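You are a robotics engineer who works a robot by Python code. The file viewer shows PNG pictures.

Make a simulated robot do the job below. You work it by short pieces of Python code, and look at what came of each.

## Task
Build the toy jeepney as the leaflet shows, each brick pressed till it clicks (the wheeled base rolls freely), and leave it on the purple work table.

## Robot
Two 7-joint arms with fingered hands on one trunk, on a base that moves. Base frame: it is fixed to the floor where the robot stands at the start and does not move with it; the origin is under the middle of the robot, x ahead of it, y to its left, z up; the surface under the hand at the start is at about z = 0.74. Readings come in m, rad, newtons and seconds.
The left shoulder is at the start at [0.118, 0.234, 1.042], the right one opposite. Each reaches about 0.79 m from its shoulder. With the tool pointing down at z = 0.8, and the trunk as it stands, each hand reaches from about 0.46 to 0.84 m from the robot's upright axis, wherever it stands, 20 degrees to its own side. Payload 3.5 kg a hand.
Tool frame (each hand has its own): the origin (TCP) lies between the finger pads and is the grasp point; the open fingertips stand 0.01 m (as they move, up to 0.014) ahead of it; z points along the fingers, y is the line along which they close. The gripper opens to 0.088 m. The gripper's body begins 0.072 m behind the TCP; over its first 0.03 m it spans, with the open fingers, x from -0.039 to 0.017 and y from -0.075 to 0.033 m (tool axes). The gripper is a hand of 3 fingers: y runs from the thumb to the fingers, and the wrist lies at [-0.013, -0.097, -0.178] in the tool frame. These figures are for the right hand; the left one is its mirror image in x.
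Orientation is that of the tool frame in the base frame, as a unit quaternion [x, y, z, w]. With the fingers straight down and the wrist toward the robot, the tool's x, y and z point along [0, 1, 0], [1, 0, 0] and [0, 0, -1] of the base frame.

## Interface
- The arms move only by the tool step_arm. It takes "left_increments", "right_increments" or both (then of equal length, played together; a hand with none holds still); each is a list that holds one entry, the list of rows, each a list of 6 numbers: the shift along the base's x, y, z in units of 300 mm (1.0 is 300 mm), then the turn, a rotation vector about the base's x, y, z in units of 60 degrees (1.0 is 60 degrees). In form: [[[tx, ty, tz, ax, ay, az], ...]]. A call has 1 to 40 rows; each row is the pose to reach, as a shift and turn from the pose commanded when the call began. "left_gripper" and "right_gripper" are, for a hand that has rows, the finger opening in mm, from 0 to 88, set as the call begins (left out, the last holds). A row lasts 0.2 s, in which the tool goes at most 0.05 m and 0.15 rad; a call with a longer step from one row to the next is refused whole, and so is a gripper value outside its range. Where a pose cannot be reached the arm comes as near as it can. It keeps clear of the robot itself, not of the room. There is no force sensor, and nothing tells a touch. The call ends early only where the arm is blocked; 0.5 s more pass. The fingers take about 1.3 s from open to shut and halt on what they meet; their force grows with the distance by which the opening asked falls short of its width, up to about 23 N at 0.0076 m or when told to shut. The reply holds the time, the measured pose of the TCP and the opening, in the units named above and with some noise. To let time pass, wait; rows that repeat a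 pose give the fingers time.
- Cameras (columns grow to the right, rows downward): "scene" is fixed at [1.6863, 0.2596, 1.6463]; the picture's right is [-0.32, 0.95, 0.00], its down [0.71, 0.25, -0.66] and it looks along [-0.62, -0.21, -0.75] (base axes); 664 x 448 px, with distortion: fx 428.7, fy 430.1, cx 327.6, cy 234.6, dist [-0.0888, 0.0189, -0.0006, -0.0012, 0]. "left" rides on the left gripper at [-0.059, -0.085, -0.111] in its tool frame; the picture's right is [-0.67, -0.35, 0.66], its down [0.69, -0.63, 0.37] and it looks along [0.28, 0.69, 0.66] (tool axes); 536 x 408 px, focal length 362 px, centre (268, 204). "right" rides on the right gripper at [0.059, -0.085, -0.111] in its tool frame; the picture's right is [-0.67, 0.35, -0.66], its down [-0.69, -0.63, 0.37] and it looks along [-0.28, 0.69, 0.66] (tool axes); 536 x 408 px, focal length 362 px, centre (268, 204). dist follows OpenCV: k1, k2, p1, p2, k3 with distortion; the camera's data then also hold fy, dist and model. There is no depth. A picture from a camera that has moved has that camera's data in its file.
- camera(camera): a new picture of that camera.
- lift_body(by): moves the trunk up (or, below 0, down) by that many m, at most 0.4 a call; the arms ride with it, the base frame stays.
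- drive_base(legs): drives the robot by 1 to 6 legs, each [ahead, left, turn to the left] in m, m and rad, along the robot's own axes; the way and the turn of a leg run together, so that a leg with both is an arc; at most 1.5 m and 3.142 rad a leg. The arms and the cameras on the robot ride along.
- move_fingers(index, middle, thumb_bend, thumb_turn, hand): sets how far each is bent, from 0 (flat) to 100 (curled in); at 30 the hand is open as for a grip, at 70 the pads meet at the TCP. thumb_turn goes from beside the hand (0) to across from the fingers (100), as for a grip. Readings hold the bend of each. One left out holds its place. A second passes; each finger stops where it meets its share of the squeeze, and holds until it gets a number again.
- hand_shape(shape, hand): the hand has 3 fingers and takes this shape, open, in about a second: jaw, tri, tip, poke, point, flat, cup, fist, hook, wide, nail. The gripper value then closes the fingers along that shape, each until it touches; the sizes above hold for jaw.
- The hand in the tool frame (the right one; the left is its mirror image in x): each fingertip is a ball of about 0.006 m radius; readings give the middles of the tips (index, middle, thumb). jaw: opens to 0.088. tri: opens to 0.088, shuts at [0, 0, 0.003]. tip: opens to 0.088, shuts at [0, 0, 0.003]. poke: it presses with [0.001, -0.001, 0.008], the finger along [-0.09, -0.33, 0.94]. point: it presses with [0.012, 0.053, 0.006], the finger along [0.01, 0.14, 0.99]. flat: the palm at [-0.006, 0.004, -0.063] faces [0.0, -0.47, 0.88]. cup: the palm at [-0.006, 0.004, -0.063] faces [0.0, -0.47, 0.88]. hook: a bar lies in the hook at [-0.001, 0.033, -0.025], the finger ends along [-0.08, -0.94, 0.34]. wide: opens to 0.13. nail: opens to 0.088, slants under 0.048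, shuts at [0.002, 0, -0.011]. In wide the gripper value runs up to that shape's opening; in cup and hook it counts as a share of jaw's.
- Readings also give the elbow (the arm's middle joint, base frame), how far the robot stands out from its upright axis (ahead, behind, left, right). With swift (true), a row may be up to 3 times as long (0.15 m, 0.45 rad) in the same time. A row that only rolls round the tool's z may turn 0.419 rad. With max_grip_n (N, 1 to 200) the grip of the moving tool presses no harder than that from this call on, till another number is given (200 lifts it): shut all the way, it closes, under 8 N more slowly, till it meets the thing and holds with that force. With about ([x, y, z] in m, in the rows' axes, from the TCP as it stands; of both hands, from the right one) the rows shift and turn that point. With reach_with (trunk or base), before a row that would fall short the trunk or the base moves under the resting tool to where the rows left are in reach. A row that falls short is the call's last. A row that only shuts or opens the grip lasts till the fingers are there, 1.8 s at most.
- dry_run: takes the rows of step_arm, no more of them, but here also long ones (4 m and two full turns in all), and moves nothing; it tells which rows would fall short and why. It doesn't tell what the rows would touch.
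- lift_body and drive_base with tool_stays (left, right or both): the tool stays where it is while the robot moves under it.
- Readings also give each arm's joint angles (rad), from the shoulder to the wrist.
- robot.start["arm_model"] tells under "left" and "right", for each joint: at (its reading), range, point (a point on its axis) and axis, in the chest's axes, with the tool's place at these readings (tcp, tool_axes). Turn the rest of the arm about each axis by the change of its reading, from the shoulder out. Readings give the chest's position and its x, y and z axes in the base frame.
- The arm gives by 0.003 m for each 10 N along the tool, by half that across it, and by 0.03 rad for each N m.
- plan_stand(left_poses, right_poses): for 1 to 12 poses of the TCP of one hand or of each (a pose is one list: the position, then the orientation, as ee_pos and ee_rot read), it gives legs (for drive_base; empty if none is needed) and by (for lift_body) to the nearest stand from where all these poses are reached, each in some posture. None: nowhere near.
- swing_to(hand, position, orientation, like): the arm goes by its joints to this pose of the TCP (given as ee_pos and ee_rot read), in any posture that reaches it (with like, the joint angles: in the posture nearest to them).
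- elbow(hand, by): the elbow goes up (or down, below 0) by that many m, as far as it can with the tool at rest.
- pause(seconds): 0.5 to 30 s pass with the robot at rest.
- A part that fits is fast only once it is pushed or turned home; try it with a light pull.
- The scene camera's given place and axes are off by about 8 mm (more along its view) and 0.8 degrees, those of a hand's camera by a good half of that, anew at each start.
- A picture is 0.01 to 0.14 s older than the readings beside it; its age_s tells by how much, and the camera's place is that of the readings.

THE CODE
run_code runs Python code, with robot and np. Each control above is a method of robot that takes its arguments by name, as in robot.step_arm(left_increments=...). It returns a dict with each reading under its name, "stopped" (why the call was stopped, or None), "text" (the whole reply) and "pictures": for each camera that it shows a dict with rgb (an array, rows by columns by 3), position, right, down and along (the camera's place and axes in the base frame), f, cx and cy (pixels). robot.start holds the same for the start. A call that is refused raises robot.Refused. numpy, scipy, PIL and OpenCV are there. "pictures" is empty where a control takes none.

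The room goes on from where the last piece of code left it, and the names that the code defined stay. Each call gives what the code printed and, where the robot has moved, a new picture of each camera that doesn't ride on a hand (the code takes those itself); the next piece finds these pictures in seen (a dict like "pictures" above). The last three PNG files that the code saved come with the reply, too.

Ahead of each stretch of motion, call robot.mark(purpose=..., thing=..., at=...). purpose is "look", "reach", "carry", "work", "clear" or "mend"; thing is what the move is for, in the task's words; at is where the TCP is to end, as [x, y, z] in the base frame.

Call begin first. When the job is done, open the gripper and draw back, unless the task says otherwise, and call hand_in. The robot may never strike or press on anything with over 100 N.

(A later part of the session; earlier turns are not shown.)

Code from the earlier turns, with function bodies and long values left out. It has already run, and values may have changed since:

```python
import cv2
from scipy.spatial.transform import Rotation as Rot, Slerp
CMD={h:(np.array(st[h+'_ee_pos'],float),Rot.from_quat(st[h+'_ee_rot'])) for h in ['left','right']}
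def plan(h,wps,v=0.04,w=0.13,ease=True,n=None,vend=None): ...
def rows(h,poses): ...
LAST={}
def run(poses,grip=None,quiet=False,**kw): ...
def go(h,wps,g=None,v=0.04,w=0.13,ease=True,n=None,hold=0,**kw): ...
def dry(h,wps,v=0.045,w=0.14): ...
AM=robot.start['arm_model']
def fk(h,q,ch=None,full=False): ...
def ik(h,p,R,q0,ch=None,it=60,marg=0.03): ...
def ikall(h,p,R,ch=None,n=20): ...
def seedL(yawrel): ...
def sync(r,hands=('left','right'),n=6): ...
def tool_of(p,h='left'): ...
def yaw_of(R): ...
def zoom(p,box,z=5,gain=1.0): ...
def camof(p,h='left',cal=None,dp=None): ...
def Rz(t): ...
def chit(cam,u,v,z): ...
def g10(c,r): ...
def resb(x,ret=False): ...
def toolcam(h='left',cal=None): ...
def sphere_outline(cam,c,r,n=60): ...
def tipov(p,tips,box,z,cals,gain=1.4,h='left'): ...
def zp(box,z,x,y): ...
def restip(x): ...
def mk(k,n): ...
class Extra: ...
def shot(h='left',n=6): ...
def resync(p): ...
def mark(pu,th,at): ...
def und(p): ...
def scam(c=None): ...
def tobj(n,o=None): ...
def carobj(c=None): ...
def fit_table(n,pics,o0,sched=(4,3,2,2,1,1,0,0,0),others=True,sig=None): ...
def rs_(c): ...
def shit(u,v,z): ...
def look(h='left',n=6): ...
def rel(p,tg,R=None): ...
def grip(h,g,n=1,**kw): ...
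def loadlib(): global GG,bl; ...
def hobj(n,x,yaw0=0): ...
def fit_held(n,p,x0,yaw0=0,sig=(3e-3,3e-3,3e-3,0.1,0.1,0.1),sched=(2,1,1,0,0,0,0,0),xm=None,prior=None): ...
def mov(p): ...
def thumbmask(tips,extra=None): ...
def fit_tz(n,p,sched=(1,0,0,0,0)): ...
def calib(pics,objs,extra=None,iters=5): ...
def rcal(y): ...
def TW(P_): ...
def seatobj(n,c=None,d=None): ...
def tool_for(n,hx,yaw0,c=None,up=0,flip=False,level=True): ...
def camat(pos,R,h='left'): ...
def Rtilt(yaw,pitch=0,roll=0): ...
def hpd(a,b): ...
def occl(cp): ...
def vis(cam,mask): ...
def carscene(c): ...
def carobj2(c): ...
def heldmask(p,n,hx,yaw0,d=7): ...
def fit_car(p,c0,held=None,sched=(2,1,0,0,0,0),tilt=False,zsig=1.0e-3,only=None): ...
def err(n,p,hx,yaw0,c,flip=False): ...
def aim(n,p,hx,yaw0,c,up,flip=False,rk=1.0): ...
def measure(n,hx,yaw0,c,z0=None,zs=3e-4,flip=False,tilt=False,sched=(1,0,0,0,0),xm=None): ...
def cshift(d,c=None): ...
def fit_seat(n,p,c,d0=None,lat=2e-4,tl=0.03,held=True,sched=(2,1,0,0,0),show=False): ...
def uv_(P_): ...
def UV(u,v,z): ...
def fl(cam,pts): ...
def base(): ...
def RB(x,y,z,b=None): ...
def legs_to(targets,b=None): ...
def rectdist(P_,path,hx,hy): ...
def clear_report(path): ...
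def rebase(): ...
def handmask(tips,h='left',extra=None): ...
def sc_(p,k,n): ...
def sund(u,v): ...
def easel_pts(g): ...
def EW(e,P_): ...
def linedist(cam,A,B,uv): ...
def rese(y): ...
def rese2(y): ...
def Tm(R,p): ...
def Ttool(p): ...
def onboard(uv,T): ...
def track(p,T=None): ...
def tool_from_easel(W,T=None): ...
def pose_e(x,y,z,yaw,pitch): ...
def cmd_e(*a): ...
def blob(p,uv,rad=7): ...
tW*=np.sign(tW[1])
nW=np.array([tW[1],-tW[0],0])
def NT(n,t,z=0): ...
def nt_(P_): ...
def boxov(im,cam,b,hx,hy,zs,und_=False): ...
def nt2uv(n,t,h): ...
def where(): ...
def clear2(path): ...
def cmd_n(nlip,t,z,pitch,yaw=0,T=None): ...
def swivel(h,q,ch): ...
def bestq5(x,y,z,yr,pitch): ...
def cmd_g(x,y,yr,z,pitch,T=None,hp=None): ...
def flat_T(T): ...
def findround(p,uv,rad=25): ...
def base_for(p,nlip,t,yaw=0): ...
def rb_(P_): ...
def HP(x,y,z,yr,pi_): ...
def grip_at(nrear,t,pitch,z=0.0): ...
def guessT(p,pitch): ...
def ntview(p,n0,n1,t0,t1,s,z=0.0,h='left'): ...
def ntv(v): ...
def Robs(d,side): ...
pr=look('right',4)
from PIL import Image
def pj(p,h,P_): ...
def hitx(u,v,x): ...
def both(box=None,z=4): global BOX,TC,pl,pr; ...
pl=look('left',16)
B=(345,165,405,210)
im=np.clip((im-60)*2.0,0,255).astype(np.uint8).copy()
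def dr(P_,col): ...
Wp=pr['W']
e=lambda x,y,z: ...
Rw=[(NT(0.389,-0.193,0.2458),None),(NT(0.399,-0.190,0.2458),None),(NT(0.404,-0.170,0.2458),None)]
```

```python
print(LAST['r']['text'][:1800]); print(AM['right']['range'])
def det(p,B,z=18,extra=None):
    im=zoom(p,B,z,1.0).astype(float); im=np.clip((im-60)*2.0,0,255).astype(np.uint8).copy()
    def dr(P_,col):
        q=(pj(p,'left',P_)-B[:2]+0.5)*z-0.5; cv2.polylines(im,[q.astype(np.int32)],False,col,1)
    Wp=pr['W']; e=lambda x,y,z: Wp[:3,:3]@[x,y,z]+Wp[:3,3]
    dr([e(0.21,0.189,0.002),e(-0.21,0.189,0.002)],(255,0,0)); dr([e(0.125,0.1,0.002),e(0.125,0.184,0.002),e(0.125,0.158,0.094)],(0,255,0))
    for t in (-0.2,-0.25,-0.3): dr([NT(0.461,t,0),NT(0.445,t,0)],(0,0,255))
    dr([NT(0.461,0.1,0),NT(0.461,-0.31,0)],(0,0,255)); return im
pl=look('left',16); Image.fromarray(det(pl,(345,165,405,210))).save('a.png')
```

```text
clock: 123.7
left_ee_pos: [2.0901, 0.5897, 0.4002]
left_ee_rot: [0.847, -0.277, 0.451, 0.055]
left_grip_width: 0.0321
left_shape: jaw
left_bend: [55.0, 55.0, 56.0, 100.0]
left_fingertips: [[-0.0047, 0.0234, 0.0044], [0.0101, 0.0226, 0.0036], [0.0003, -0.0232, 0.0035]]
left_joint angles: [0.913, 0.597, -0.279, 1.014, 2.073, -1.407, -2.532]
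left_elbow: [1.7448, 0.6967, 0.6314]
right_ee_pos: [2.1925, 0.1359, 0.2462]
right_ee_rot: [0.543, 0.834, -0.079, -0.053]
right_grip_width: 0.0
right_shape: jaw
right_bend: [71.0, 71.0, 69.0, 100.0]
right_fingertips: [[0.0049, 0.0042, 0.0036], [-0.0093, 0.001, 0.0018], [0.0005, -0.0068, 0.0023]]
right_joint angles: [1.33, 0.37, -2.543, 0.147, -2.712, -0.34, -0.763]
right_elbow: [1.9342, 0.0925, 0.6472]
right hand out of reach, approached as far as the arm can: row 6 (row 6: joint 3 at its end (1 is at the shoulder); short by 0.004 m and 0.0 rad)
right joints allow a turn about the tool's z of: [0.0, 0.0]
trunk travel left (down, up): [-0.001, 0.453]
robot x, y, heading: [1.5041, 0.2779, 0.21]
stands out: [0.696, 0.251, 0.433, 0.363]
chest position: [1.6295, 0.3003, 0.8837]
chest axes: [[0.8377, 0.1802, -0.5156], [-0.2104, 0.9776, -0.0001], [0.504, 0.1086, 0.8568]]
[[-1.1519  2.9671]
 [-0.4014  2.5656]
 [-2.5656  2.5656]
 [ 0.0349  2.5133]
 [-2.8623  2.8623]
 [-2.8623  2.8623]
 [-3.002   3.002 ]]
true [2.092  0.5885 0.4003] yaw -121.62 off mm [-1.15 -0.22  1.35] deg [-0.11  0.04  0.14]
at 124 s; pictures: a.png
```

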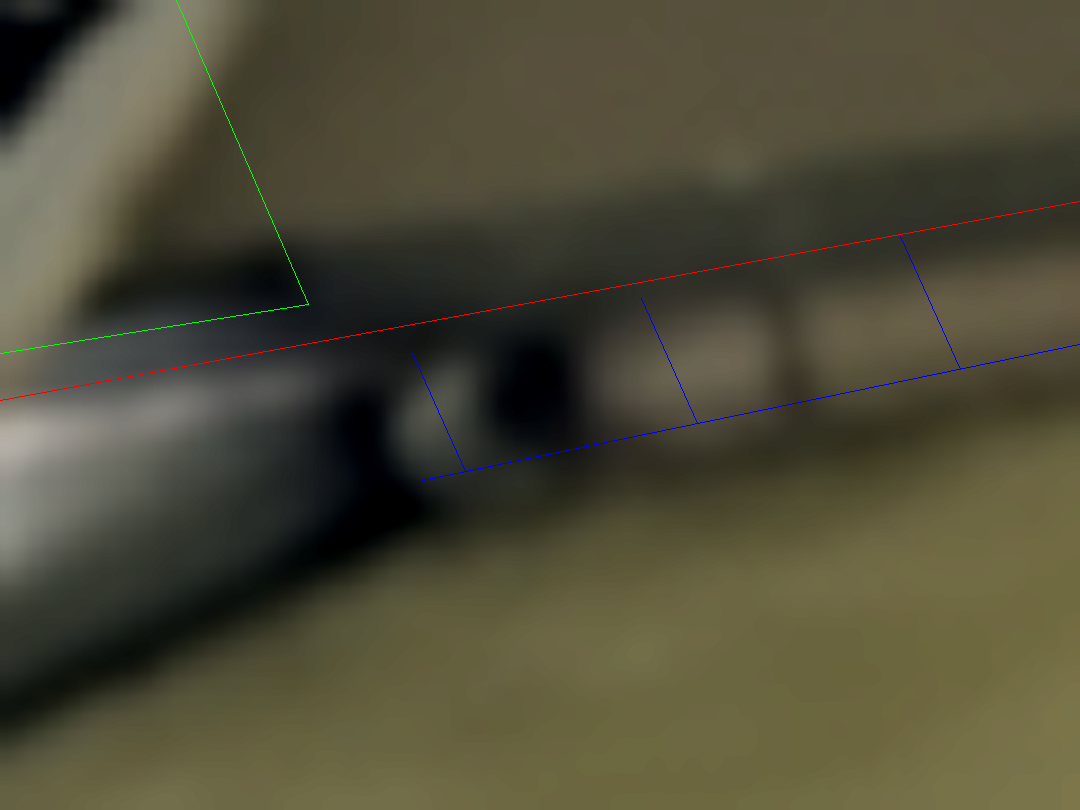

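```python
r=LAST['r']; CHn=(np.array(r['chest position']),np.array(r['chest axes']).T); qR=np.array(r['right_joint angles']); qL=np.array(r['left_joint angles'])
CMD['right']=(pr['pos']-[0,0,0]+np.array([0,0,0.001]),pr['R']); RR=pr['R']; b=base()
def chshift(dn,dt,dh):
    Rm=Rz(np.radians(dh)); c0=np.r_[b[:2],0]; return (c0+Rm@(CHn[0]-c0)+nW*dn+tW*dt,Rm@CHn[1])
lo,hi=AM['right']['range'].T
for dn,dt,dh in [(0.05,0,0),(0.08,0,0),(0.05,0.05,0),(0.08,0.05,0),(0.08,0.1,0),(0.11,0.05,0),(0.11,0.1,0),(0.06,0.05,10),(0.06,0.05,-10)]:
    ch=chshift(dn,dt,dh); q=qR.copy(); out=[]
    for P_ in [(0.398,-0.19,0.2455),(0.398,-0.088,0.2455),(0.412,-0.088,0.2455),(0.412,-0.03,0.2455),(0.34,-0.03,0.28)]:
        q,e=ik('right',NT(*P_),RR,q,ch,marg=0.1); out.append('%.1f/%.2f/%.2f/%.2f'%(e*1e3,q[2],q[3],q[4]))
    ql,el=ik('left',CMD['left'][0],CMD['left'][1],qL,ch,marg=0.1)
    print(dn,dt,dh,out,'L',round(el*1e3,1),ql.round(2))
```

```text
0.05 0 0 ['26.7/-2.47/0.13/-2.76', '40.7/-2.47/0.13/-2.76', '36.1/-2.47/0.13/-2.76', '0.2/-2.47/0.65/-2.26', '40.0/-2.07/1.24/-2.76'] L 0.1 [ 0.75  0.63 -0.28  1.24  2.04 -1.34 -2.48]
0.08 0 0 ['45.2/-2.47/0.13/-2.76', '53.7/-2.47/0.13/-2.76', '47.3/-2.47/0.13/-2.76', '0.0/-2.47/0.87/-2.74', '35.2/-2.47/1.28/-2.76'] L 0.0 [ 0.65  0.66 -0.27  1.37  2.01 -1.3  -2.46]
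0.05 0.05 0 ['18.8/-2.47/0.13/-2.52', '33.1/-2.47/0.13/-2.76', '26.3/-2.47/0.13/-2.76', '37.7/-2.47/0.13/-2.76', '95.1/-2.47/0.13/-2.76'] L 0.0 [ 0.78  0.57 -0.34  1.29  1.93 -1.25 -2.42]
0.08 0.05 0 ['36.3/-2.47/0.13/-2.42', '49.3/-2.47/0.13/-2.76', '41.6/-2.47/0.13/-2.76', '48.2/-2.47/0.13/-2.76', '110.7/-2.47/0.13/-2.76'] L 0.0 [ 0.68  0.6  -0.34  1.42  1.9  -1.22 -2.39]
0.08 0.1 0 ['24.1/-2.38/0.13/-2.38', '44.8/-2.47/0.13/-2.64', '36.5/-2.47/0.13/-2.68', '42.5/-2.47/0.13/-2.76', '108.9/-2.47/0.13/-2.76'] L 0.0 [ 0.73  0.53 -0.41  1.43  1.78 -1.14 -2.32]
0.11 0.05 0 ['52.9/-2.47/0.13/-2.32', '66.0/-2.47/0.13/-2.76', '58.2/-2.47/0.13/-2.76', '61.8/-2.47/0.13/-2.76', '125.8/-2.47/0.13/-2.76'] L 0.0 [ 0.59  0.61 -0.34  1.53  1.86 -1.19 -2.37]
0.11 0.1 0 ['40.1/-2.40/0.13/-2.26', '61.8/-2.47/0.13/-2.52', '54.0/-2.47/0.13/-2.58', '58.8/-2.47/0.13/-2.76', '125.2/-2.47/0.13/-2.76'] L 0.0 [ 0.64  0.54 -0.42  1.54  1.73 -1.12 -2.29]
0.06 0.05 10 ['38.9/-2.35/0.13/-2.23', '57.6/-2.47/0.13/-2.49', '49.5/-2.47/0.13/-2.54', '52.6/-2.47/0.13/-2.76', '119.6/-2.47/0.13/-2.76'] L 0.1 [ 0.96  0.41 -0.47  1.14  1.87 -1.29 -2.42]
0.06 0.05 -10 ['6.6/-2.47/0.13/-2.76', '0.2/-2.42/0.55/-1.59', '2.6/-1.91/0.37/-1.57', '4.3/-1.89/0.21/-1.61', '7.2/-2.11/1.13/-2.76'] L 0.0 [ 0.52  0.7  -0.19  1.45  2.   -1.18 -2.45]
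at 124 s; pictures: none, as the robot has not moved
```

```python
for q4 in (0.035,0.15,0.25,0.35,0.45,0.6,0.8,1.0):
    q=qR.copy(); q[3]=q4; P_,R_,pts,ax=fk('right',q,CHn,True); print(q4,round(np.linalg.norm(pts[5]-pts[1]),4),end=' | ')
print(); print([nt_(x).tolist() for x in fk('right',qR,CHn,True)[2]])
def summ(P_,R_,ch,n=30):
    S=ikall('right',P_,R_,ch,n)
    if not S: return 'none'
    m=[min(np.min(q-lo),np.min(hi-q)) for q in S]; i=int(np.argmax(m)); return '%d best %.2f %s'%(len(S),m[i],S[i].round(2))
for dn,dt,dh in [(0,0,0),(0.04,0,0),(0.04,0.08,0),(0.04,0.14,0),(0.07,0.14,0)]:
    ch=chshift(dn,dt,dh); print(dn,dt,dh)
    for P_ in [(0.398,-0.19,0.2455),(0.412,-0.088,0.2455),(0.412,-0.03,0.2455),(0.34,-0.03,0.28)]: print('   ',P_,summ(NT(*P_),RR,ch,14))
```

```text
0.035 0.588 | 0.15 0.5897 | 0.25 0.5897 | 0.35 0.5881 | 0.45 0.5851 | 0.6 0.5779 | 0.8 0.5632 | 1.0 0.5429 | 
[[-0.0889, -0.0854, 0.8657], [-0.065, -0.1485, 0.8682], [0.0005, -0.1611, 0.8074], [0.1357, -0.1818, 0.6443], [0.2137, -0.1995, 0.5915], [0.3357, -0.2178, 0.4412], [0.3596, -0.2129, 0.392]]
0 0 0
    (0.398, -0.19, 0.2455) none
    (0.412, -0.088, 0.2455) none
    (0.412, -0.03, 0.2455) none
    (0.34, -0.03, 0.28) 12 best 0.62 [ 0.86  0.22 -0.4   1.05  0.39 -0.97  0.63]
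0.04 0 0
    (0.398, -0.19, 0.2455) 13 best 0.71 [ 1.29  0.67 -1.75  0.74  1.1  -0.19  0.86]
    (0.412, -0.088, 0.2455) 11 best 0.61 [ 1.01  0.25 -0.34  0.64  0.51 -0.67  0.31]
    (0.412, -0.03, 0.2455) 6 best 0.51 [ 1.3   0.32 -1.49  0.54  0.92 -0.47  0.99]
    (0.34, -0.03, 0.28) 6 best 0.95 [ 0.99  0.55 -1.07  1.25  0.53 -0.94  1.24]
0.04 0.08 0
    (0.398, -0.19, 0.2455) 10 best 0.47 [ 1.27  0.21  1.92  0.51 -0.29 -0.75 -1.2 ]
    (0.412, -0.088, 0.2455) 10 best 0.60 [ 0.97  0.21  0.23  0.63  0.48 -0.73 -0.21]
    (0.412, -0.03, 0.2455) 7 best 0.32 [ 1.47 -0.08  2.22  0.66 -0.62 -0.49 -1.23]
    (0.34, -0.03, 0.28) 8 best 1.10 [ 1.17  0.8  -1.47  1.31  0.55 -0.7   1.48]
0.04 0.14 0
    (0.398, -0.19, 0.2455) none
    (0.412, -0.088, 0.2455) 7 best 0.47 [ 1.12  0.6  -1.12  0.51  1.56 -0.37 -0.1 ]
    (0.412, -0.03, 0.2455) 12 best 0.60 [ 1.03  0.5  -0.73  0.64  0.95 -0.54  0.24]
    (0.34, -0.03, 0.28) 9 best 1.22 [ 0.95  0.86 -1.12  1.29  0.64 -0.65  1.07]
0.07 0.14 0
    (0.398, -0.19, 0.2455) 11 best 0.48 [ 1.04  0.78 -1.24  0.51 -1.    0.34  2.21]
    (0.412, -0.088, 0.2455) 10 best 0.76 [ 1.1   0.75 -1.32  0.8   1.17 -0.3   0.46]
    (0.412, -0.03, 0.2455) 8 best 0.84 [ 1.25  0.7  -1.65  0.88  0.76 -0.3   1.18]
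    (0.34, -0.03, 0.28) 10 best 1.11 [ 0.82  0.87 -1.01  1.4   0.57 -0.71  1.09]
at 124 s; pictures: none, as the robot has not moved
```

```python
for dn,dt in [(0.04,0),(0.04,0.05),(0.06,0.08)]:
    print('----',dn,dt)
    W_=[(NT(P_[0]-dn,P_[1]-dt,P_[2]),RR) for P_ in [(0.396,-0.19,0.2455),(0.398,-0.088,0.2455),(0.412,-0.088,0.2455),(0.412,-0.03,0.2455),(0.34,-0.03,0.28)]]
    dry('right',W_,v=0.012)
```

```text
---- 0.04 0
25 right hand would fall short: row 24, 25 (row 24: joint 5 at its end (1 is at the shoulder); short by 0.005 m and 0.0 rad; another posture of the arm reaches the last pose; with reach_with the robot looks for a place from which the rows are in reach)
right fingertips at the last pose, as now bent (base frame): [[2.066, 0.279, 0.278], [2.069, 0.265, 0.279], [2.059, 0.271, 0.281]]
---- 0.04 0.05
27 right hand would fall short: row 26, 27 (row 26: joint 5 at its end (1 is at the shoulder); short by 0.012 m and 0.0 rad; another posture of the arm reaches the last pose; with reach_with the robot looks for a place from which the rows are in reach)
right fingertips at the last pose, as now bent (base frame): [[2.077, 0.231, 0.278], [2.08, 0.217, 0.279], [2.069, 0.222, 0.281]]
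---- 0.06 0.08
30 right hand would fall short: row 27, 28, 29, 30 (row 27: joint 5 at its end (1 is at the shoulder); short by 0.008 m and 0.0 rad; another posture of the arm reaches the last pose; with reach_with the robot looks for a place from which the rows are in reach)
right fingertips at the last pose, as now bent (base frame): [[2.064, 0.197, 0.278], [2.067, 0.183, 0.279], [2.056, 0.188, 0.281]]
at 124 s; pictures: scene
```

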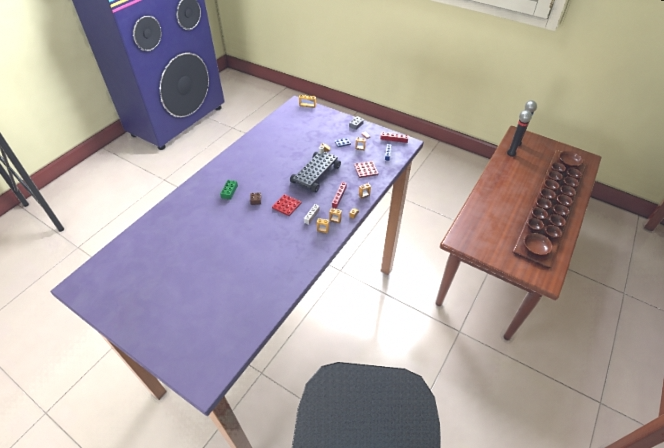

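```python
mark('mend','fallen white round brick',CMD['right'][0])
r=robot.drive_base(legs=[[0.042,0.0,0.0]],tool_stays='both'); LAST['r']=r; where(); print(r['stopped'],r['right_joint angles'],r['left_joint angles'])
rebase(); both(); print(nt_(pr['pos']))
```

```text
robot n,t [-0.247   0.0916] hd 0.0 t 124.5 None
None [1.269, 0.328, -2.519, 0.002, -2.775, -0.421, -0.675] [0.899, 0.602, -0.279, 1.038, 2.07, -1.401, -2.525]
left [1.8859 1.0812 0.4005] -121.6
right [2.0916 0.6683 0.2444] 23.7
true [2.0923 0.5883 0.4005] yaw -121.61 off mm [0. 0. 0.] deg [0. 0. 0.]
true [2.1909 0.1378 0.2444] yaw 23.68 off mm [ 0. -0.  0.] deg [0. 0. 0.]
slip mm [ 0.4 -2.3  0.5] deg [ 3.9  3.1 13.3] med px 0.06 | yaw,pitch,roll [-80.3   0.2   0.1] z {'bF': 0.0003, 'bN': 0.0007, 'lF': 0.0008, 'lN': 0.0012}
{'bF': [0.2477, -0.3937, 0.0003], 'bN': [0.2667, 0.0253, 0.0007], 'lF': [0.4364, -0.4023, 0.0008], 'lN': [0.4554, 0.0168, 0.0012]}
(272, 106, 472, 256)
[ 0.3949 -0.1907  0.2444]
at 124 s; pictures: scene, a.png
```

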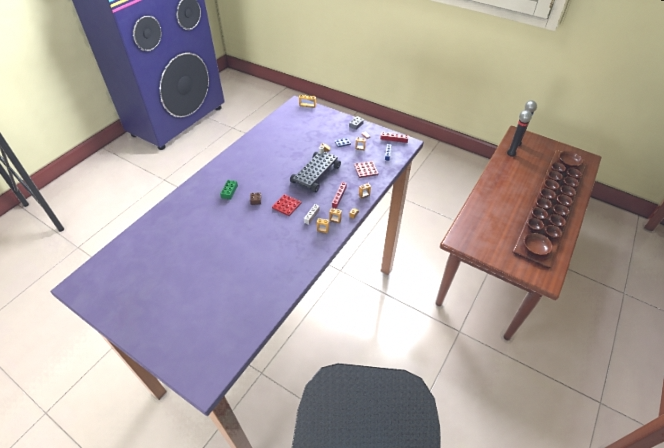

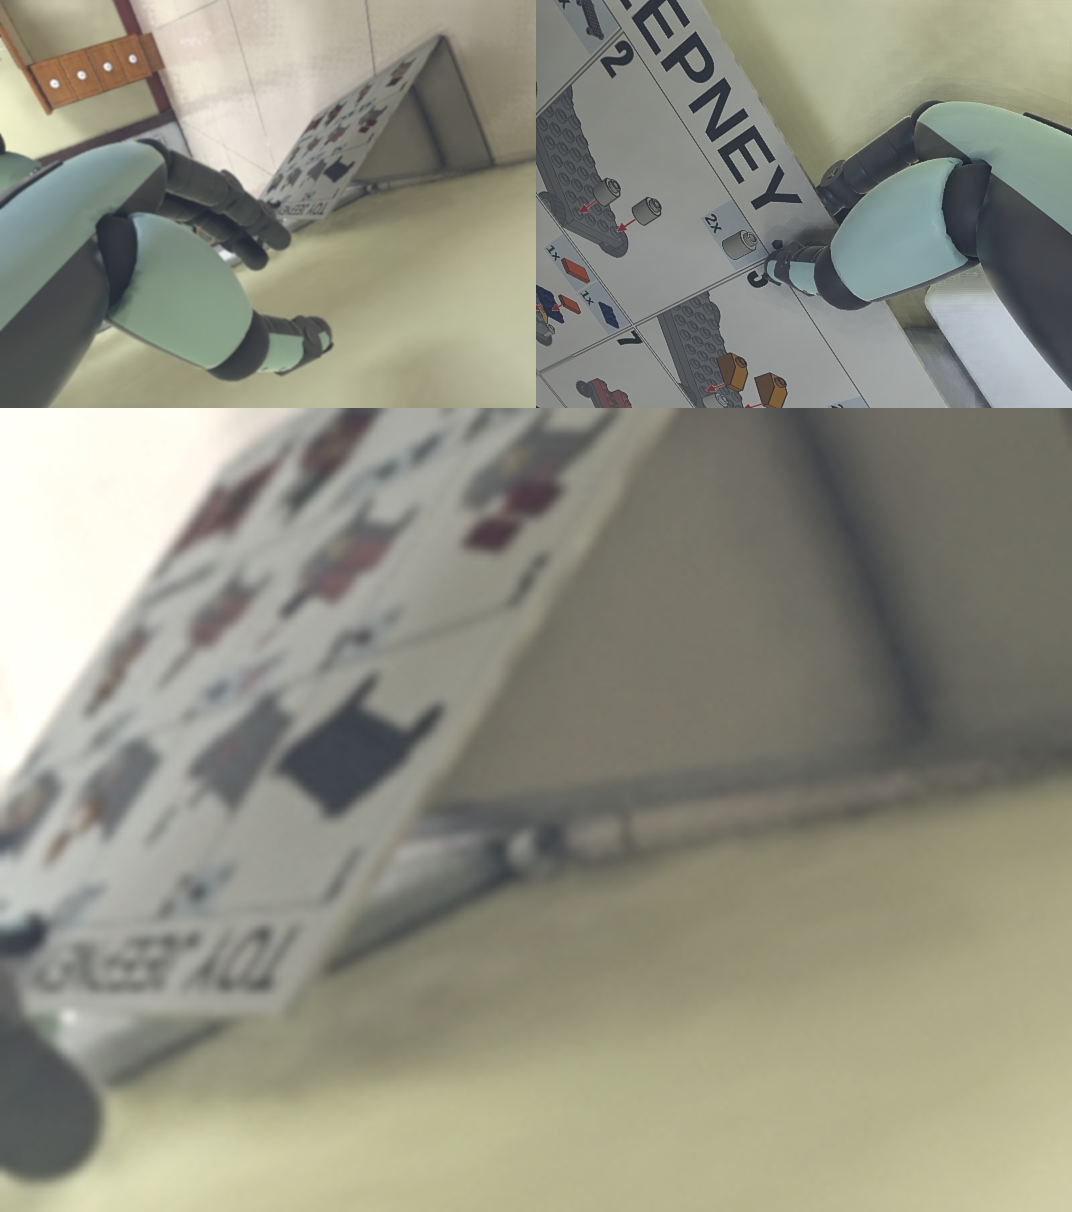

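```python
print(LAST['r']['text'][-900:])
RR=CMD['right'][1]
for dn in (0.01,0.02,0.03):
    dry('right',[(NT(0.395-dn,-0.17,0.2462),RR),(NT(0.395-dn,-0.088,0.2462),RR)],v=0.012)
```

```text
jaw
left_bend: [55.0, 55.0, 56.0, 100.0]
left_fingertips: [[-0.0047, 0.0234, 0.0044], [0.0101, 0.0226, 0.0036], [0.0003, -0.0232, 0.0035]]
left_joint angles: [0.899, 0.602, -0.279, 1.038, 2.07, -1.401, -2.525]
left_elbow: [1.744, 0.6969, 0.6304]
right_ee_pos: [2.1922, 0.136, 0.2462]
right_ee_rot: [0.544, 0.834, -0.079, -0.053]
right_grip_width: 0.0
right_shape: jaw
right_bend: [71.0, 71.0, 69.0, 100.0]
right_fingertips: [[0.0049, 0.0042, 0.0036], [-0.0093, 0.001, 0.0018], [0.0005, -0.0068, 0.0023]]
right_joint angles: [1.269, 0.328, -2.519, 0.002, -2.775, -0.421, -0.675]
right_elbow: [1.9231, 0.0978, 0.6316]
trunk travel left (down, up): [-0.001, 0.453]
robot x, y, heading: [1.5036, 0.2768, 0.215]
stands out: [0.693, 0.251, 0.436, 0.362]
chest position: [1.6336, 0.3002, 0.8843]
chest axes: [[0.8375, 0.1801, -0.5158], [-0.2103, 0.9776, -0.0001], [0.5043, 0.1086, 0.8567]]
cut short: leg 1
9 right hand would fall short: row 1, 2, 3, 4, 5, 6, 7, 8, 9 (row 1: joint 3, 4 at its end (1 is at the shoulder); short by 0.011 m and 0.0 rad; another posture of the arm reaches the last pose; with reach_with the robot looks for a place from which the rows are in reach)
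right fingertips at the last pose, as now bent (base frame): [[2.161, 0.241, 0.246], [2.164, 0.227, 0.246], [2.154, 0.232, 0.249]]
10 right hand would fall short: row 1, 2, 3, 4, 5, 6, 7, 8, 9, 10 (row 1: joint 3, 4 at its end (1 is at the shoulder); short by 0.011 m and 0.0 rad; another posture of the arm reaches the last pose; with reach_with the robot looks for a place from which the rows are in reach)
right fingertips at the last pose, as now bent (base frame): [[2.152, 0.239, 0.246], [2.155, 0.225, 0.246], [2.144, 0.23, 0.249]]
11 right hand would fall short: row 1, 2, 3, 4, 5, 6, 7, 8, 9, 10, 11 (row 1: joint 3, 4 at its end (1 is at the shoulder); short by 0.01 m and 0.0 rad; another posture of the arm reaches the last pose; with reach_with the robot looks for a place from which the rows are in reach)
right fingertips at the last pose, as now bent (base frame): [[2.142, 0.237, 0.246], [2.145, 0.223, 0.246], [2.134, 0.228, 0.249]]
at 124 s; pictures: scene
```

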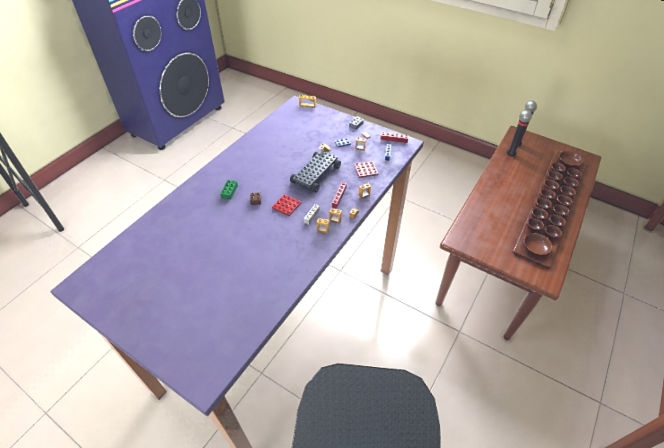

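```python
p0=CMD['right'][0].copy()
def dryp(h,ps):
    r=robot.dry_run(**{h+'_increments':[rows(h,ps)]}); return r['text'].split('\n')[0][:230]
for a in (0.7,1.2,2.0):
    Rp=Rot.from_rotvec(tW*np.radians(a))*RR
    print(a,'wrist shift',((Rp.apply([-0.013,-0.097,-0.178])-RR.apply([-0.013,-0.097,-0.178]))@np.c_[nW,tW,[0,0,1]]*1e3).round(1))
    for back in (0.006,0.012,0.025):
        ps=[(p0,Rp),(p0-nW*back,RR),(p0-nW*0.025,RR)]+[(p0-nW*0.025+tW*x,RR) for x in np.linspace(0.01,0.1,8)]
        print('  ',back,dryp('right',ps))
```

```text
0.7 wrist shift [2.4 0.  0.7]
   0.006 right hand would fall short: row 2, 3, 4, 5, 6, 7, 8, 9, 10, 11 (row 2: joint 3, 4 at its end (1 is at the shoulder); short by 0.005 m and 0.0 rad; another posture of the arm reaches the last pose; with reach_with the robot looks 
   0.012 right hand would fall short: row 2, 3, 4, 5, 6, 7, 8, 9, 10, 11 (row 2: joint 3, 4 at its end (1 is at the shoulder); short by 0.01 m and 0.017 rad; another posture of the arm reaches the last pose; with reach_with the robot looks
   0.025 right hand would fall short: row 2, 3, 4, 5, 6, 7, 8, 9, 10, 11 (row 2: joint 3, 4 at its end (1 is at the shoulder); short by 0.023 m and 0.017 rad; another posture of the arm reaches the last pose; with reach_with the robot look
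1.2 wrist shift [4.1 0.  1.2]
   0.006 every row is in reach
   0.012 every row is in reach
   0.025 every row is in reach
2.0 wrist shift [6.8 0.  1.9]
   0.006 every row is in reach
   0.012 every row is in reach
   0.025 every row is in reach
at 124 s; pictures: scene
```

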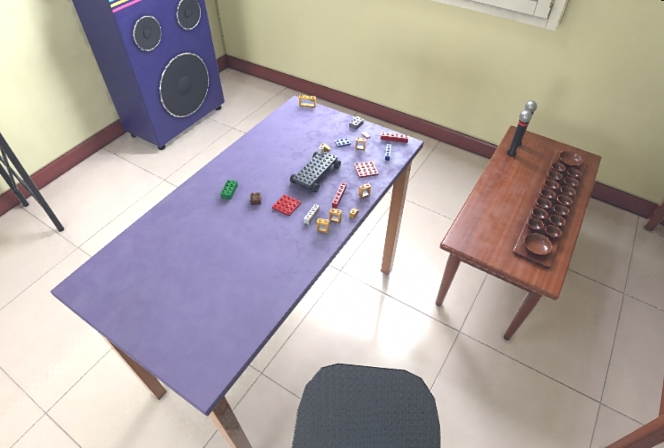

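```python
Rp=Rot.from_rotvec(tW*np.radians(1.6))*RR; up=np.array([0,0,0.0015])
ps=[(p0,Rp),(p0-nW*0.010+up,RR),(p0-nW*0.018+tW*0.006+up,RR)]+[(p0-nW*0.02+tW*x+up,RR) for x in [0.015,0.026,0.038,0.05,0.062,0.074,0.085,0.093,0.097]]
print(dryp('right',ps)); mark('mend','fallen white round brick',ps[-1][0])
r=run({'right':ps}); print(r['right_joint angles']); both()
```

```text
every row is in reach
right at [2.1505 0.2279 0.248 ] err mm [-0.2 -0.4  2.1] deg [-0.01 -0.19  0.27] w 0.0 rows 12 t 127.7
[1.487, 0.457, -2.173, 0.737, -2.436, 0.223, -1.642]
true [2.0921 0.5883 0.4008] yaw -121.62 off mm [-0.12 -0.04  0.23] deg [-0.04 -0.03 -0.01]
true [2.1492 0.2285 0.2476] yaw 23.83 off mm [-1.53  0.2   1.62] deg [ 0.04 -0.17  0.15]
slip mm [-0.7 -2.2  0.5] deg [2.5 1.7 8.1] med px 0.05 | yaw,pitch,roll [-74.7   1.9  -0.1] z {'bF': -0.0001, 'bN': -0.0006, 'lF': 0.006, 'lN': 0.0055}
{'bF': [0.2542, -0.3105, -0.0001], 'bN': [0.2325, 0.1084, -0.0006], 'lF': [0.4428, -0.3007, 0.006], 'lN': [0.4211, 0.1182, 0.0055]}
(302, 98, 502, 248)
at 128 s; pictures: scene, a.png
```

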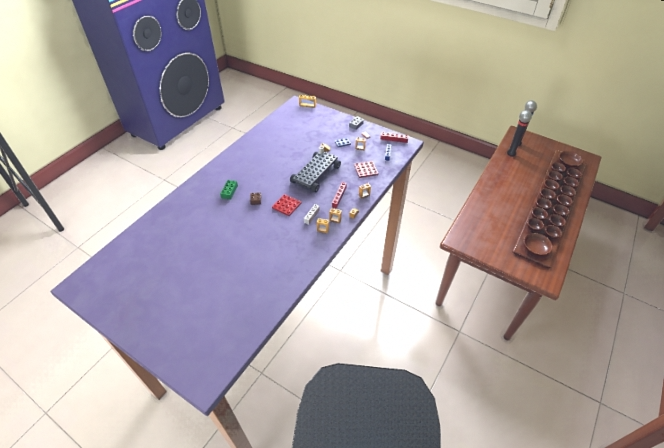

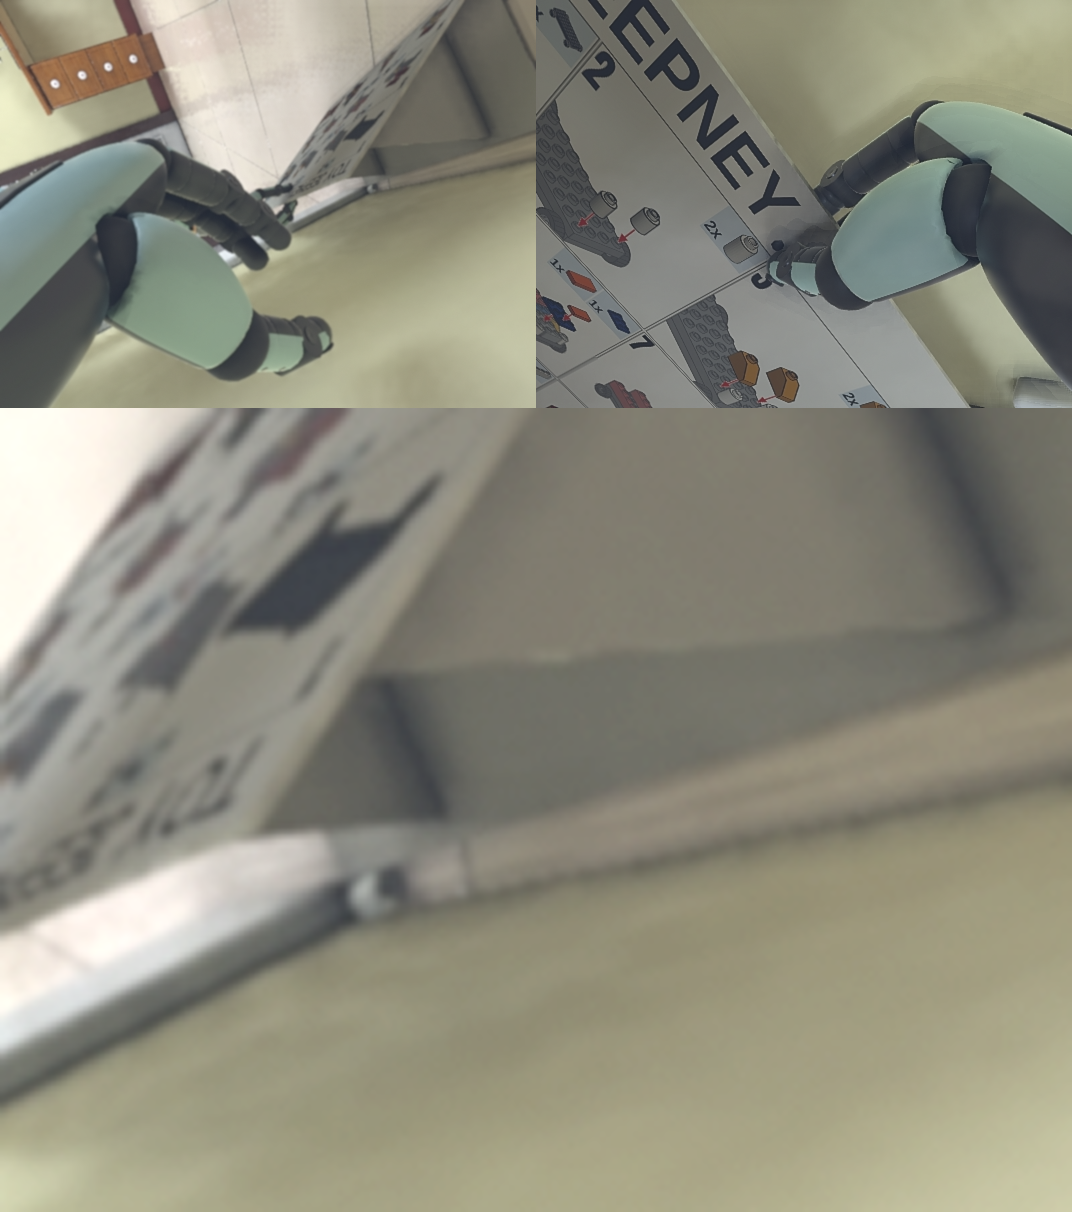

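```python
r=robot.drive_base(legs=[[0.036,0.0,0.0]],tool_stays='both'); LAST['r']=r; where(); print(r['text'][-40:],r['right_joint angles'],r['left_joint angles'])
rebase(); both(); print(nt_(pr['pos']))
pl=look('left',16); Image.fromarray(det(pl,(345,165,405,210))).save('b.png')
```

```text
robot n,t [-0.2045  0.0883] hd 0.0 t 129.2 None
9776, -0.0003], [0.503, 0.1085, 0.8575]] [1.426, 0.588, -1.981, 0.991, -2.84, 0.424, -1.541] [0.766, 0.635, -0.271, 1.232, 2.04, -1.356, -2.477]
left [1.8856 1.0823 0.3997] -121.6
right [2.0293 0.7455 0.2491] 24.0
true [2.0922 0.5895 0.3997] yaw -121.62 off mm [0. 0. 0.] deg [-0. -0. -0.]
true [2.1493 0.2279 0.2491] yaw 24.04 off mm [0. 0. 0.] deg [0. 0. 0.]
slip mm [-0.9 -2.3  0.7] deg [2.2 1.5 7.6] med px 0.04 | yaw,pitch,roll [-74.    2.2   0. ] z {'bF': 0.0003, 'bN': 0.0003, 'lF': 0.0074, 'lN': 0.0075}
{'bF': [0.2583, -0.3125, 0.0003], 'bN': [0.2312, 0.1061, 0.0003], 'lF': [0.4467, -0.3003, 0.0074], 'lN': [0.4196, 0.1183, 0.0075]}
(301, 99, 501, 249)
[ 0.3735 -0.0939  0.2491]
true [2.0922 0.5895 0.3997] yaw -121.62 off mm [0. 0. 0.] deg [-0. -0. -0.]
at 129 s; pictures: scene, a.png, b.png
```

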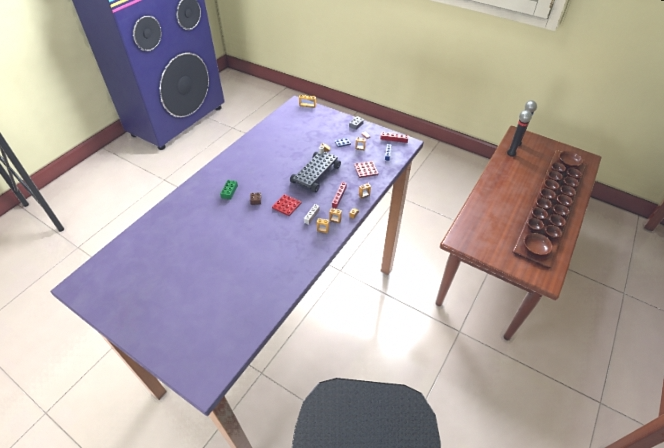

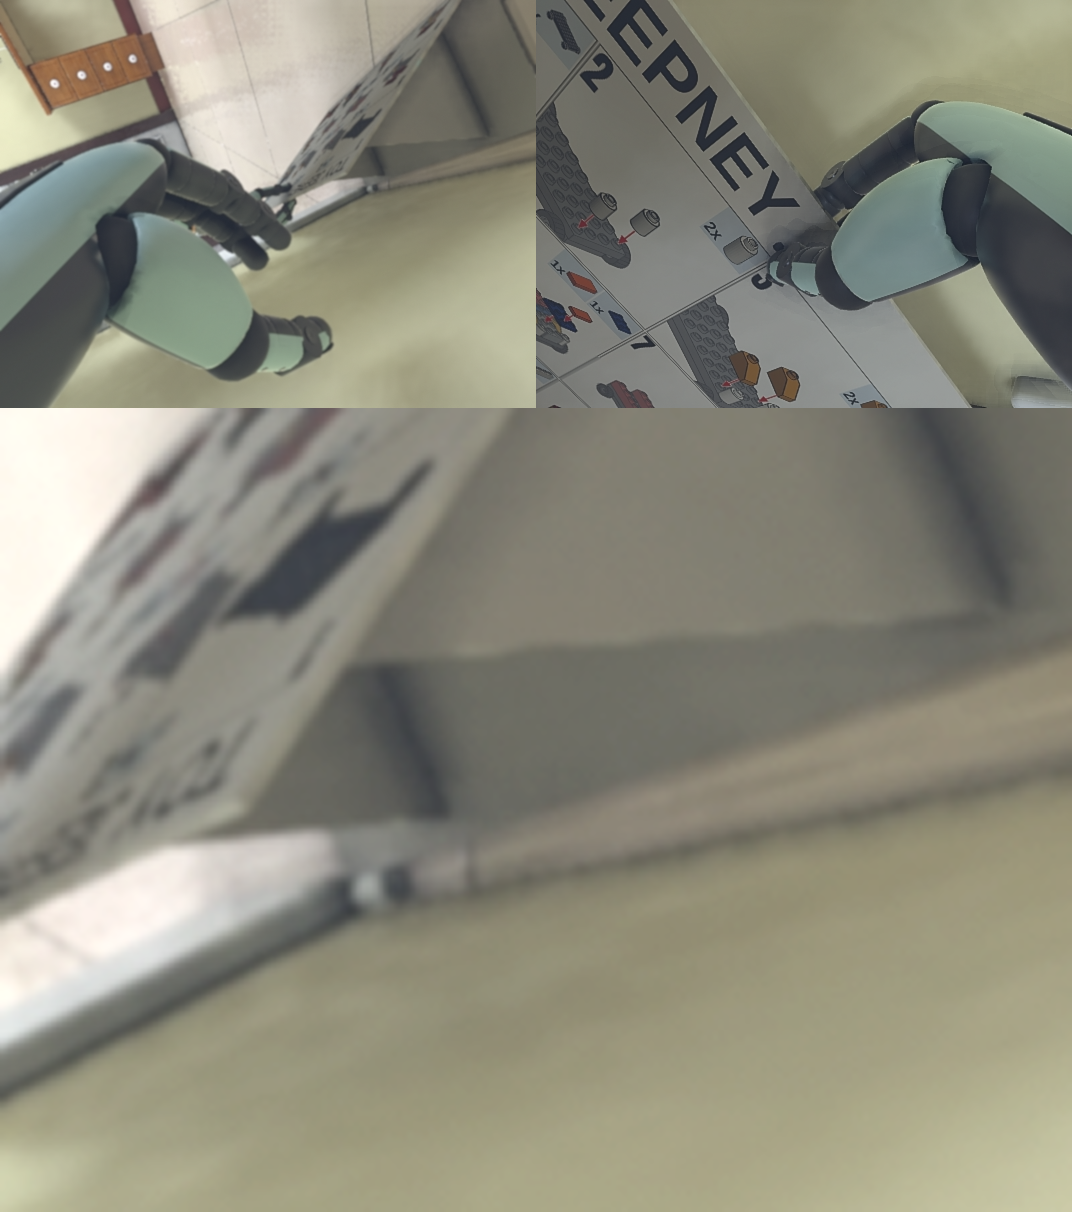

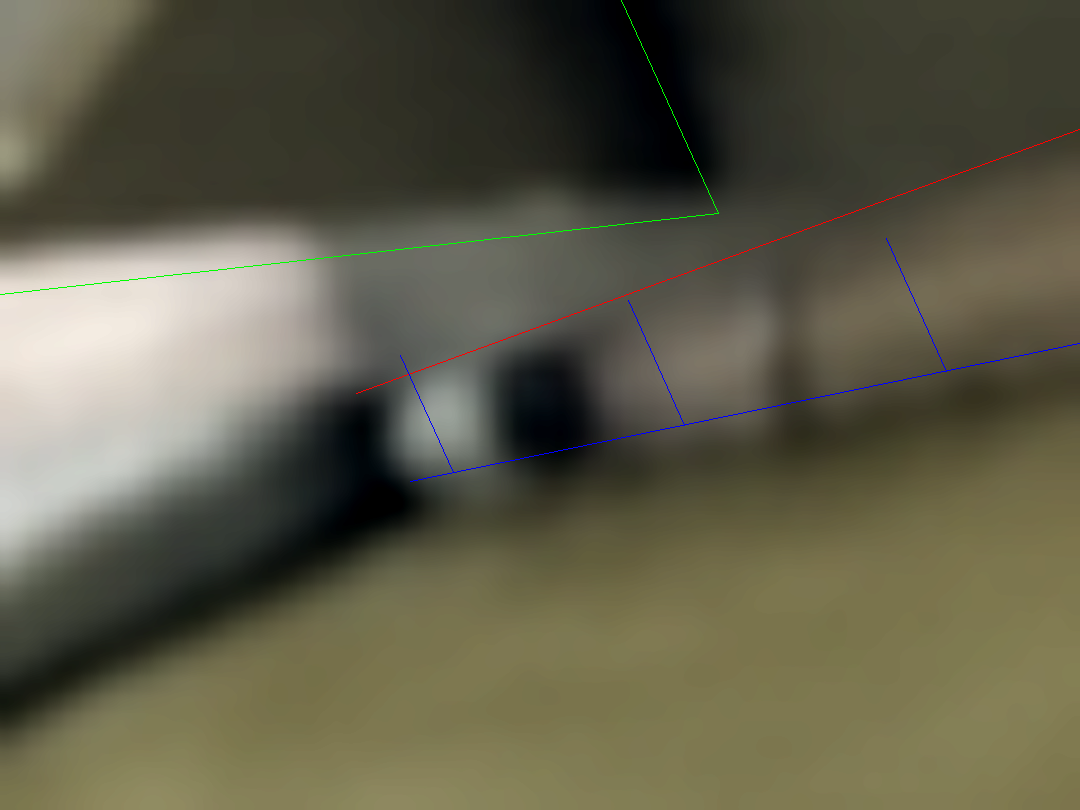

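```python
RR=CMD['right'][1]
Rw=[(NT(0.381,-0.094,0.2438),RR),(NT(0.391,-0.094,0.2440),RR),(NT(0.397,-0.090,0.2442),RR)]
ps=plan('right',Rw,n=10); t_=dryp('right',ps); print(t_)
if 'every' in t_:
    mark('mend','fallen white round brick',ps[-1][0]); r=run({'right':ps}); print(r['right_joint angles']); both()
    pl=look('left',16); Image.fromarray(det(pl,(345,165,405,210))).save('b.png')
```

```text
every row is in reach
right at [2.1727 0.2359 0.2444] err mm [ 1.2 -0.8  0.2] deg [-0.12  0.06  0.01] w 0.0 rows 10 t 131.5
[1.457, 0.489, -2.084, 0.801, -2.588, 0.293, -1.611]
true [2.0924 0.5893 0.3995] yaw -121.64 off mm [ 0.15 -0.15 -0.21] deg [-0.04  0.02 -0.02]
true [2.1715 0.2371 0.243 ] yaw 23.91 off mm [ 0.01  0.4  -1.18] deg [-0.1   0.12 -0.12]
slip mm [-0.1 -2.6  0.4] deg [3.9 2.1 9.5] med px 0.06 | yaw,pitch,roll [-76.1   0.4  -0. ] z {'bF': -0.0012, 'bN': -0.0015, 'lF': 0.0, 'lN': -0.0003}
{'bF': [0.2659, -0.3036, -0.0012], 'bN': [0.2542, 0.1157, -0.0015], 'lF': [0.4548, -0.2983, 0.0], 'lN': [0.443, 0.121, -0.0003]}
(302, 99, 502, 249)
true [2.0924 0.5893 0.3995] yaw -121.64 off mm [ 0.15 -0.15 -0.21] deg [-0.04  0.02 -0.02]
at 132 s; pictures: scene, a.png, b.png
```

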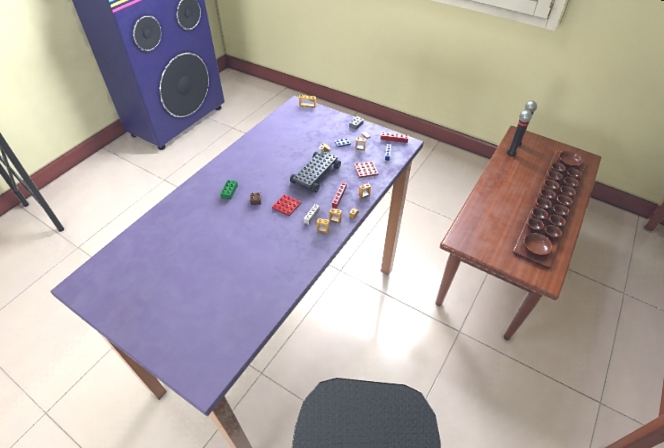

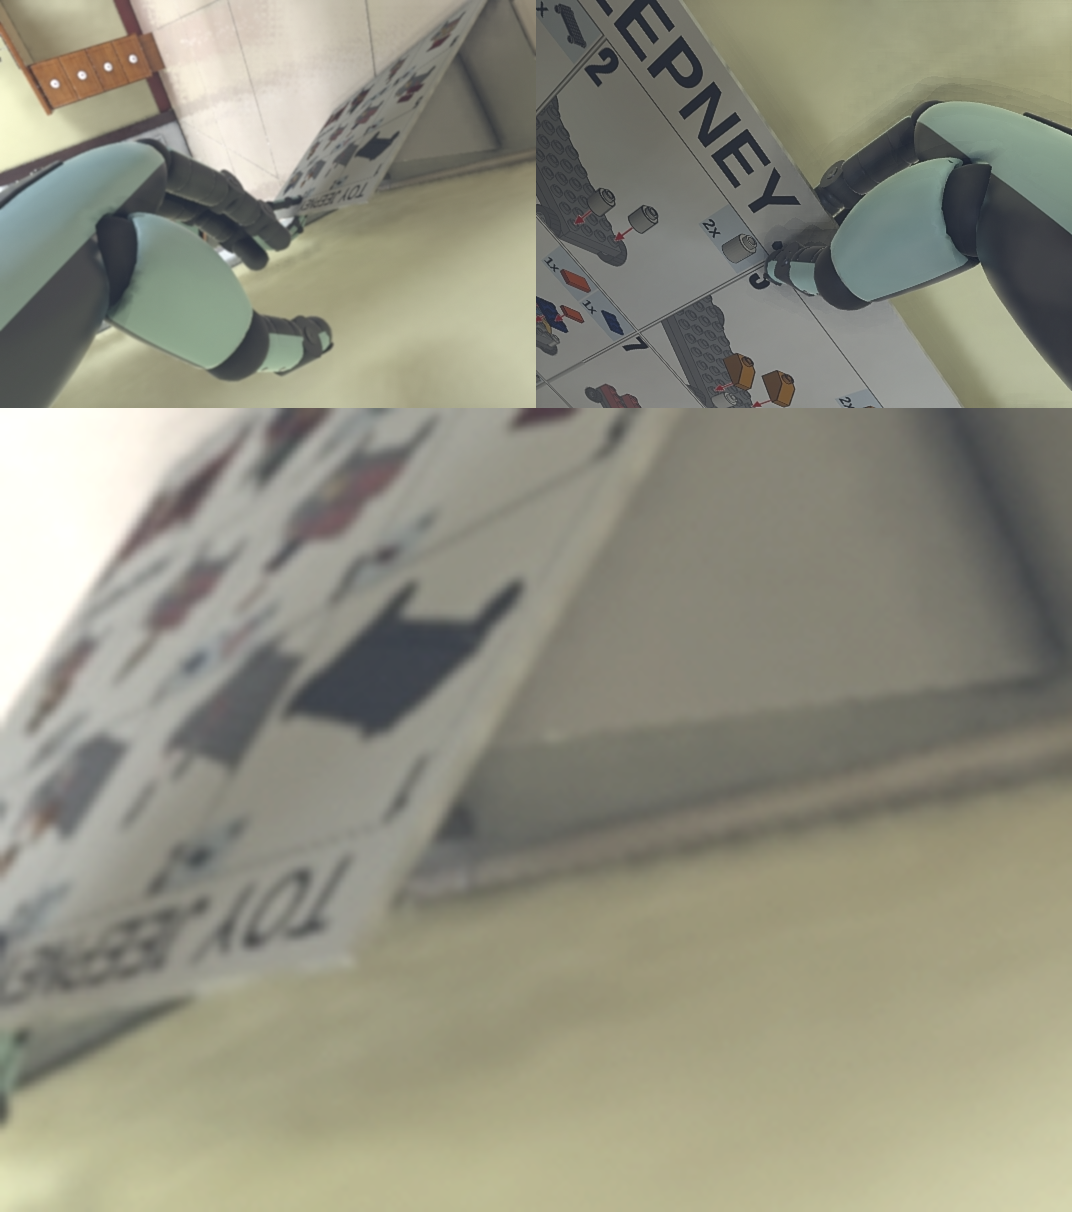

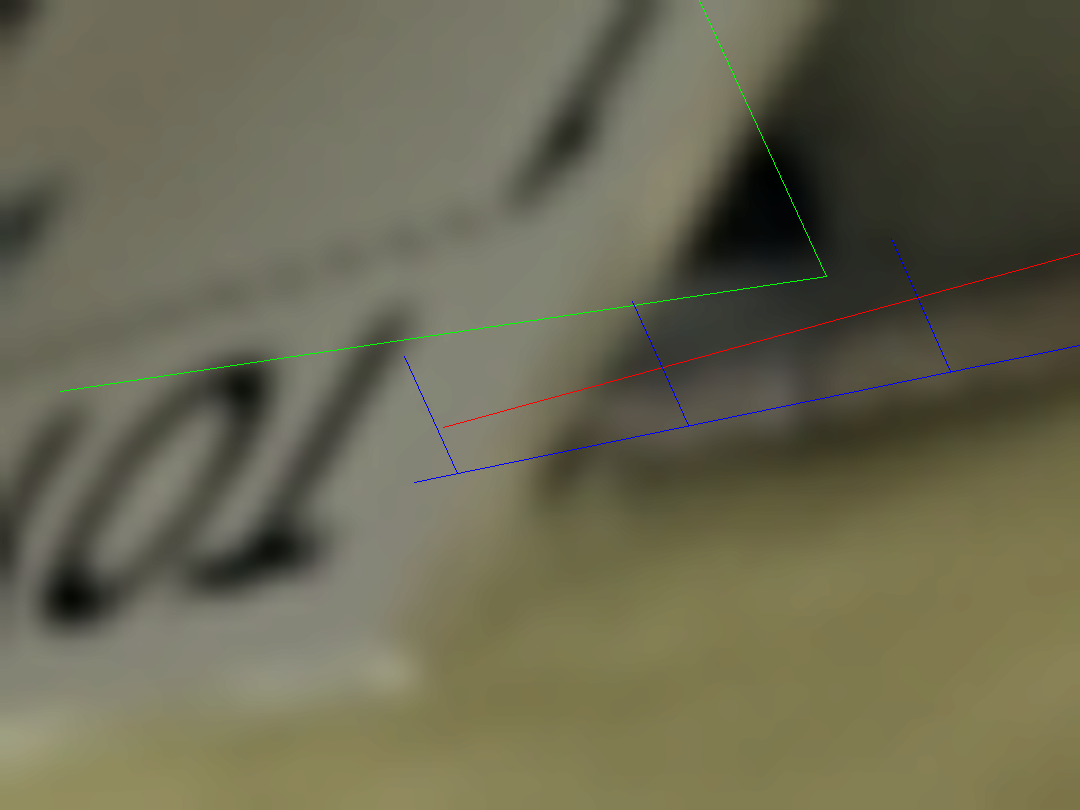

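```python
Rw=[(NT(0.401,-0.075,0.2447),RR),(NT(0.405,-0.035,0.2447),RR)]
ps=plan('right',Rw,n=10); t_=dryp('right',ps); print(t_)
Lw=[(CMD['left'][0]+tW*0.055+[0,0,-0.075]+nW*0.006,CMD['left'][1])]; psl=plan('left',Lw,n=10); t2=dryp('left',psl); print(t2)
if 'every' in t_ and 'every' in t2:
    mark('mend','fallen white round brick',ps[-1][0]); r=run({'right':ps,'left':psl}); print(r['right_joint angles']); both()
    pl=look('left',16); u,v=pj(pl,'left',NT(0.455,-0.25,0.008))[0].astype(int); Image.fromarray(det(pl,(u-35,v-22,u+35,v+22),15)).save('b.png')
```

```text
every row is in reach
every row is in reach
right at [2.1701 0.2928 0.2449] err mm [2.5 0.7 0.2] deg [-0.21  0.12  0.02] w 0.0 rows 10 t 134.2
left at [2.0849 0.6447 0.3258] err mm [-1.5  0.2  1.1] deg [-0.09 -0.11 -0.02] w 0.0321 rows 10 t 134.2
[1.477, 0.314, -2.154, 0.634, -2.283, 0.298, -1.805]
true [2.0863 0.6447 0.3244] yaw -121.68 off mm [-0.11  0.18 -0.29] deg [-0.21 -0.01 -0.08]
true [2.1686 0.2943 0.2435] yaw 23.92 off mm [ 1.02  2.16 -1.24] deg [-0.11  0.16 -0.11]
slip mm [-0.1 -2.7  0.5] deg [4.  2.2 9.6] med px 0.06 | yaw,pitch,roll [-76.2   0.2   0. ] z {'bF': -0.0005, 'bN': -0.0005, 'lF': 0.0, 'lN': 0.0001}
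{'bF': [0.2737, -0.2467, -0.0005], 'bN': [0.2631, 0.1727, -0.0005], 'lF': [0.4625, -0.2419, 0.0], 'lN': [0.4519, 0.1774, 0.0001]}
(270, 112, 470, 262)
true [2.0863 0.6447 0.3244] yaw -121.68 off mm [-0.11  0.18 -0.29] deg [-0.21 -0.01 -0.08]
at 134 s; pictures: scene, a.png, b.png
```

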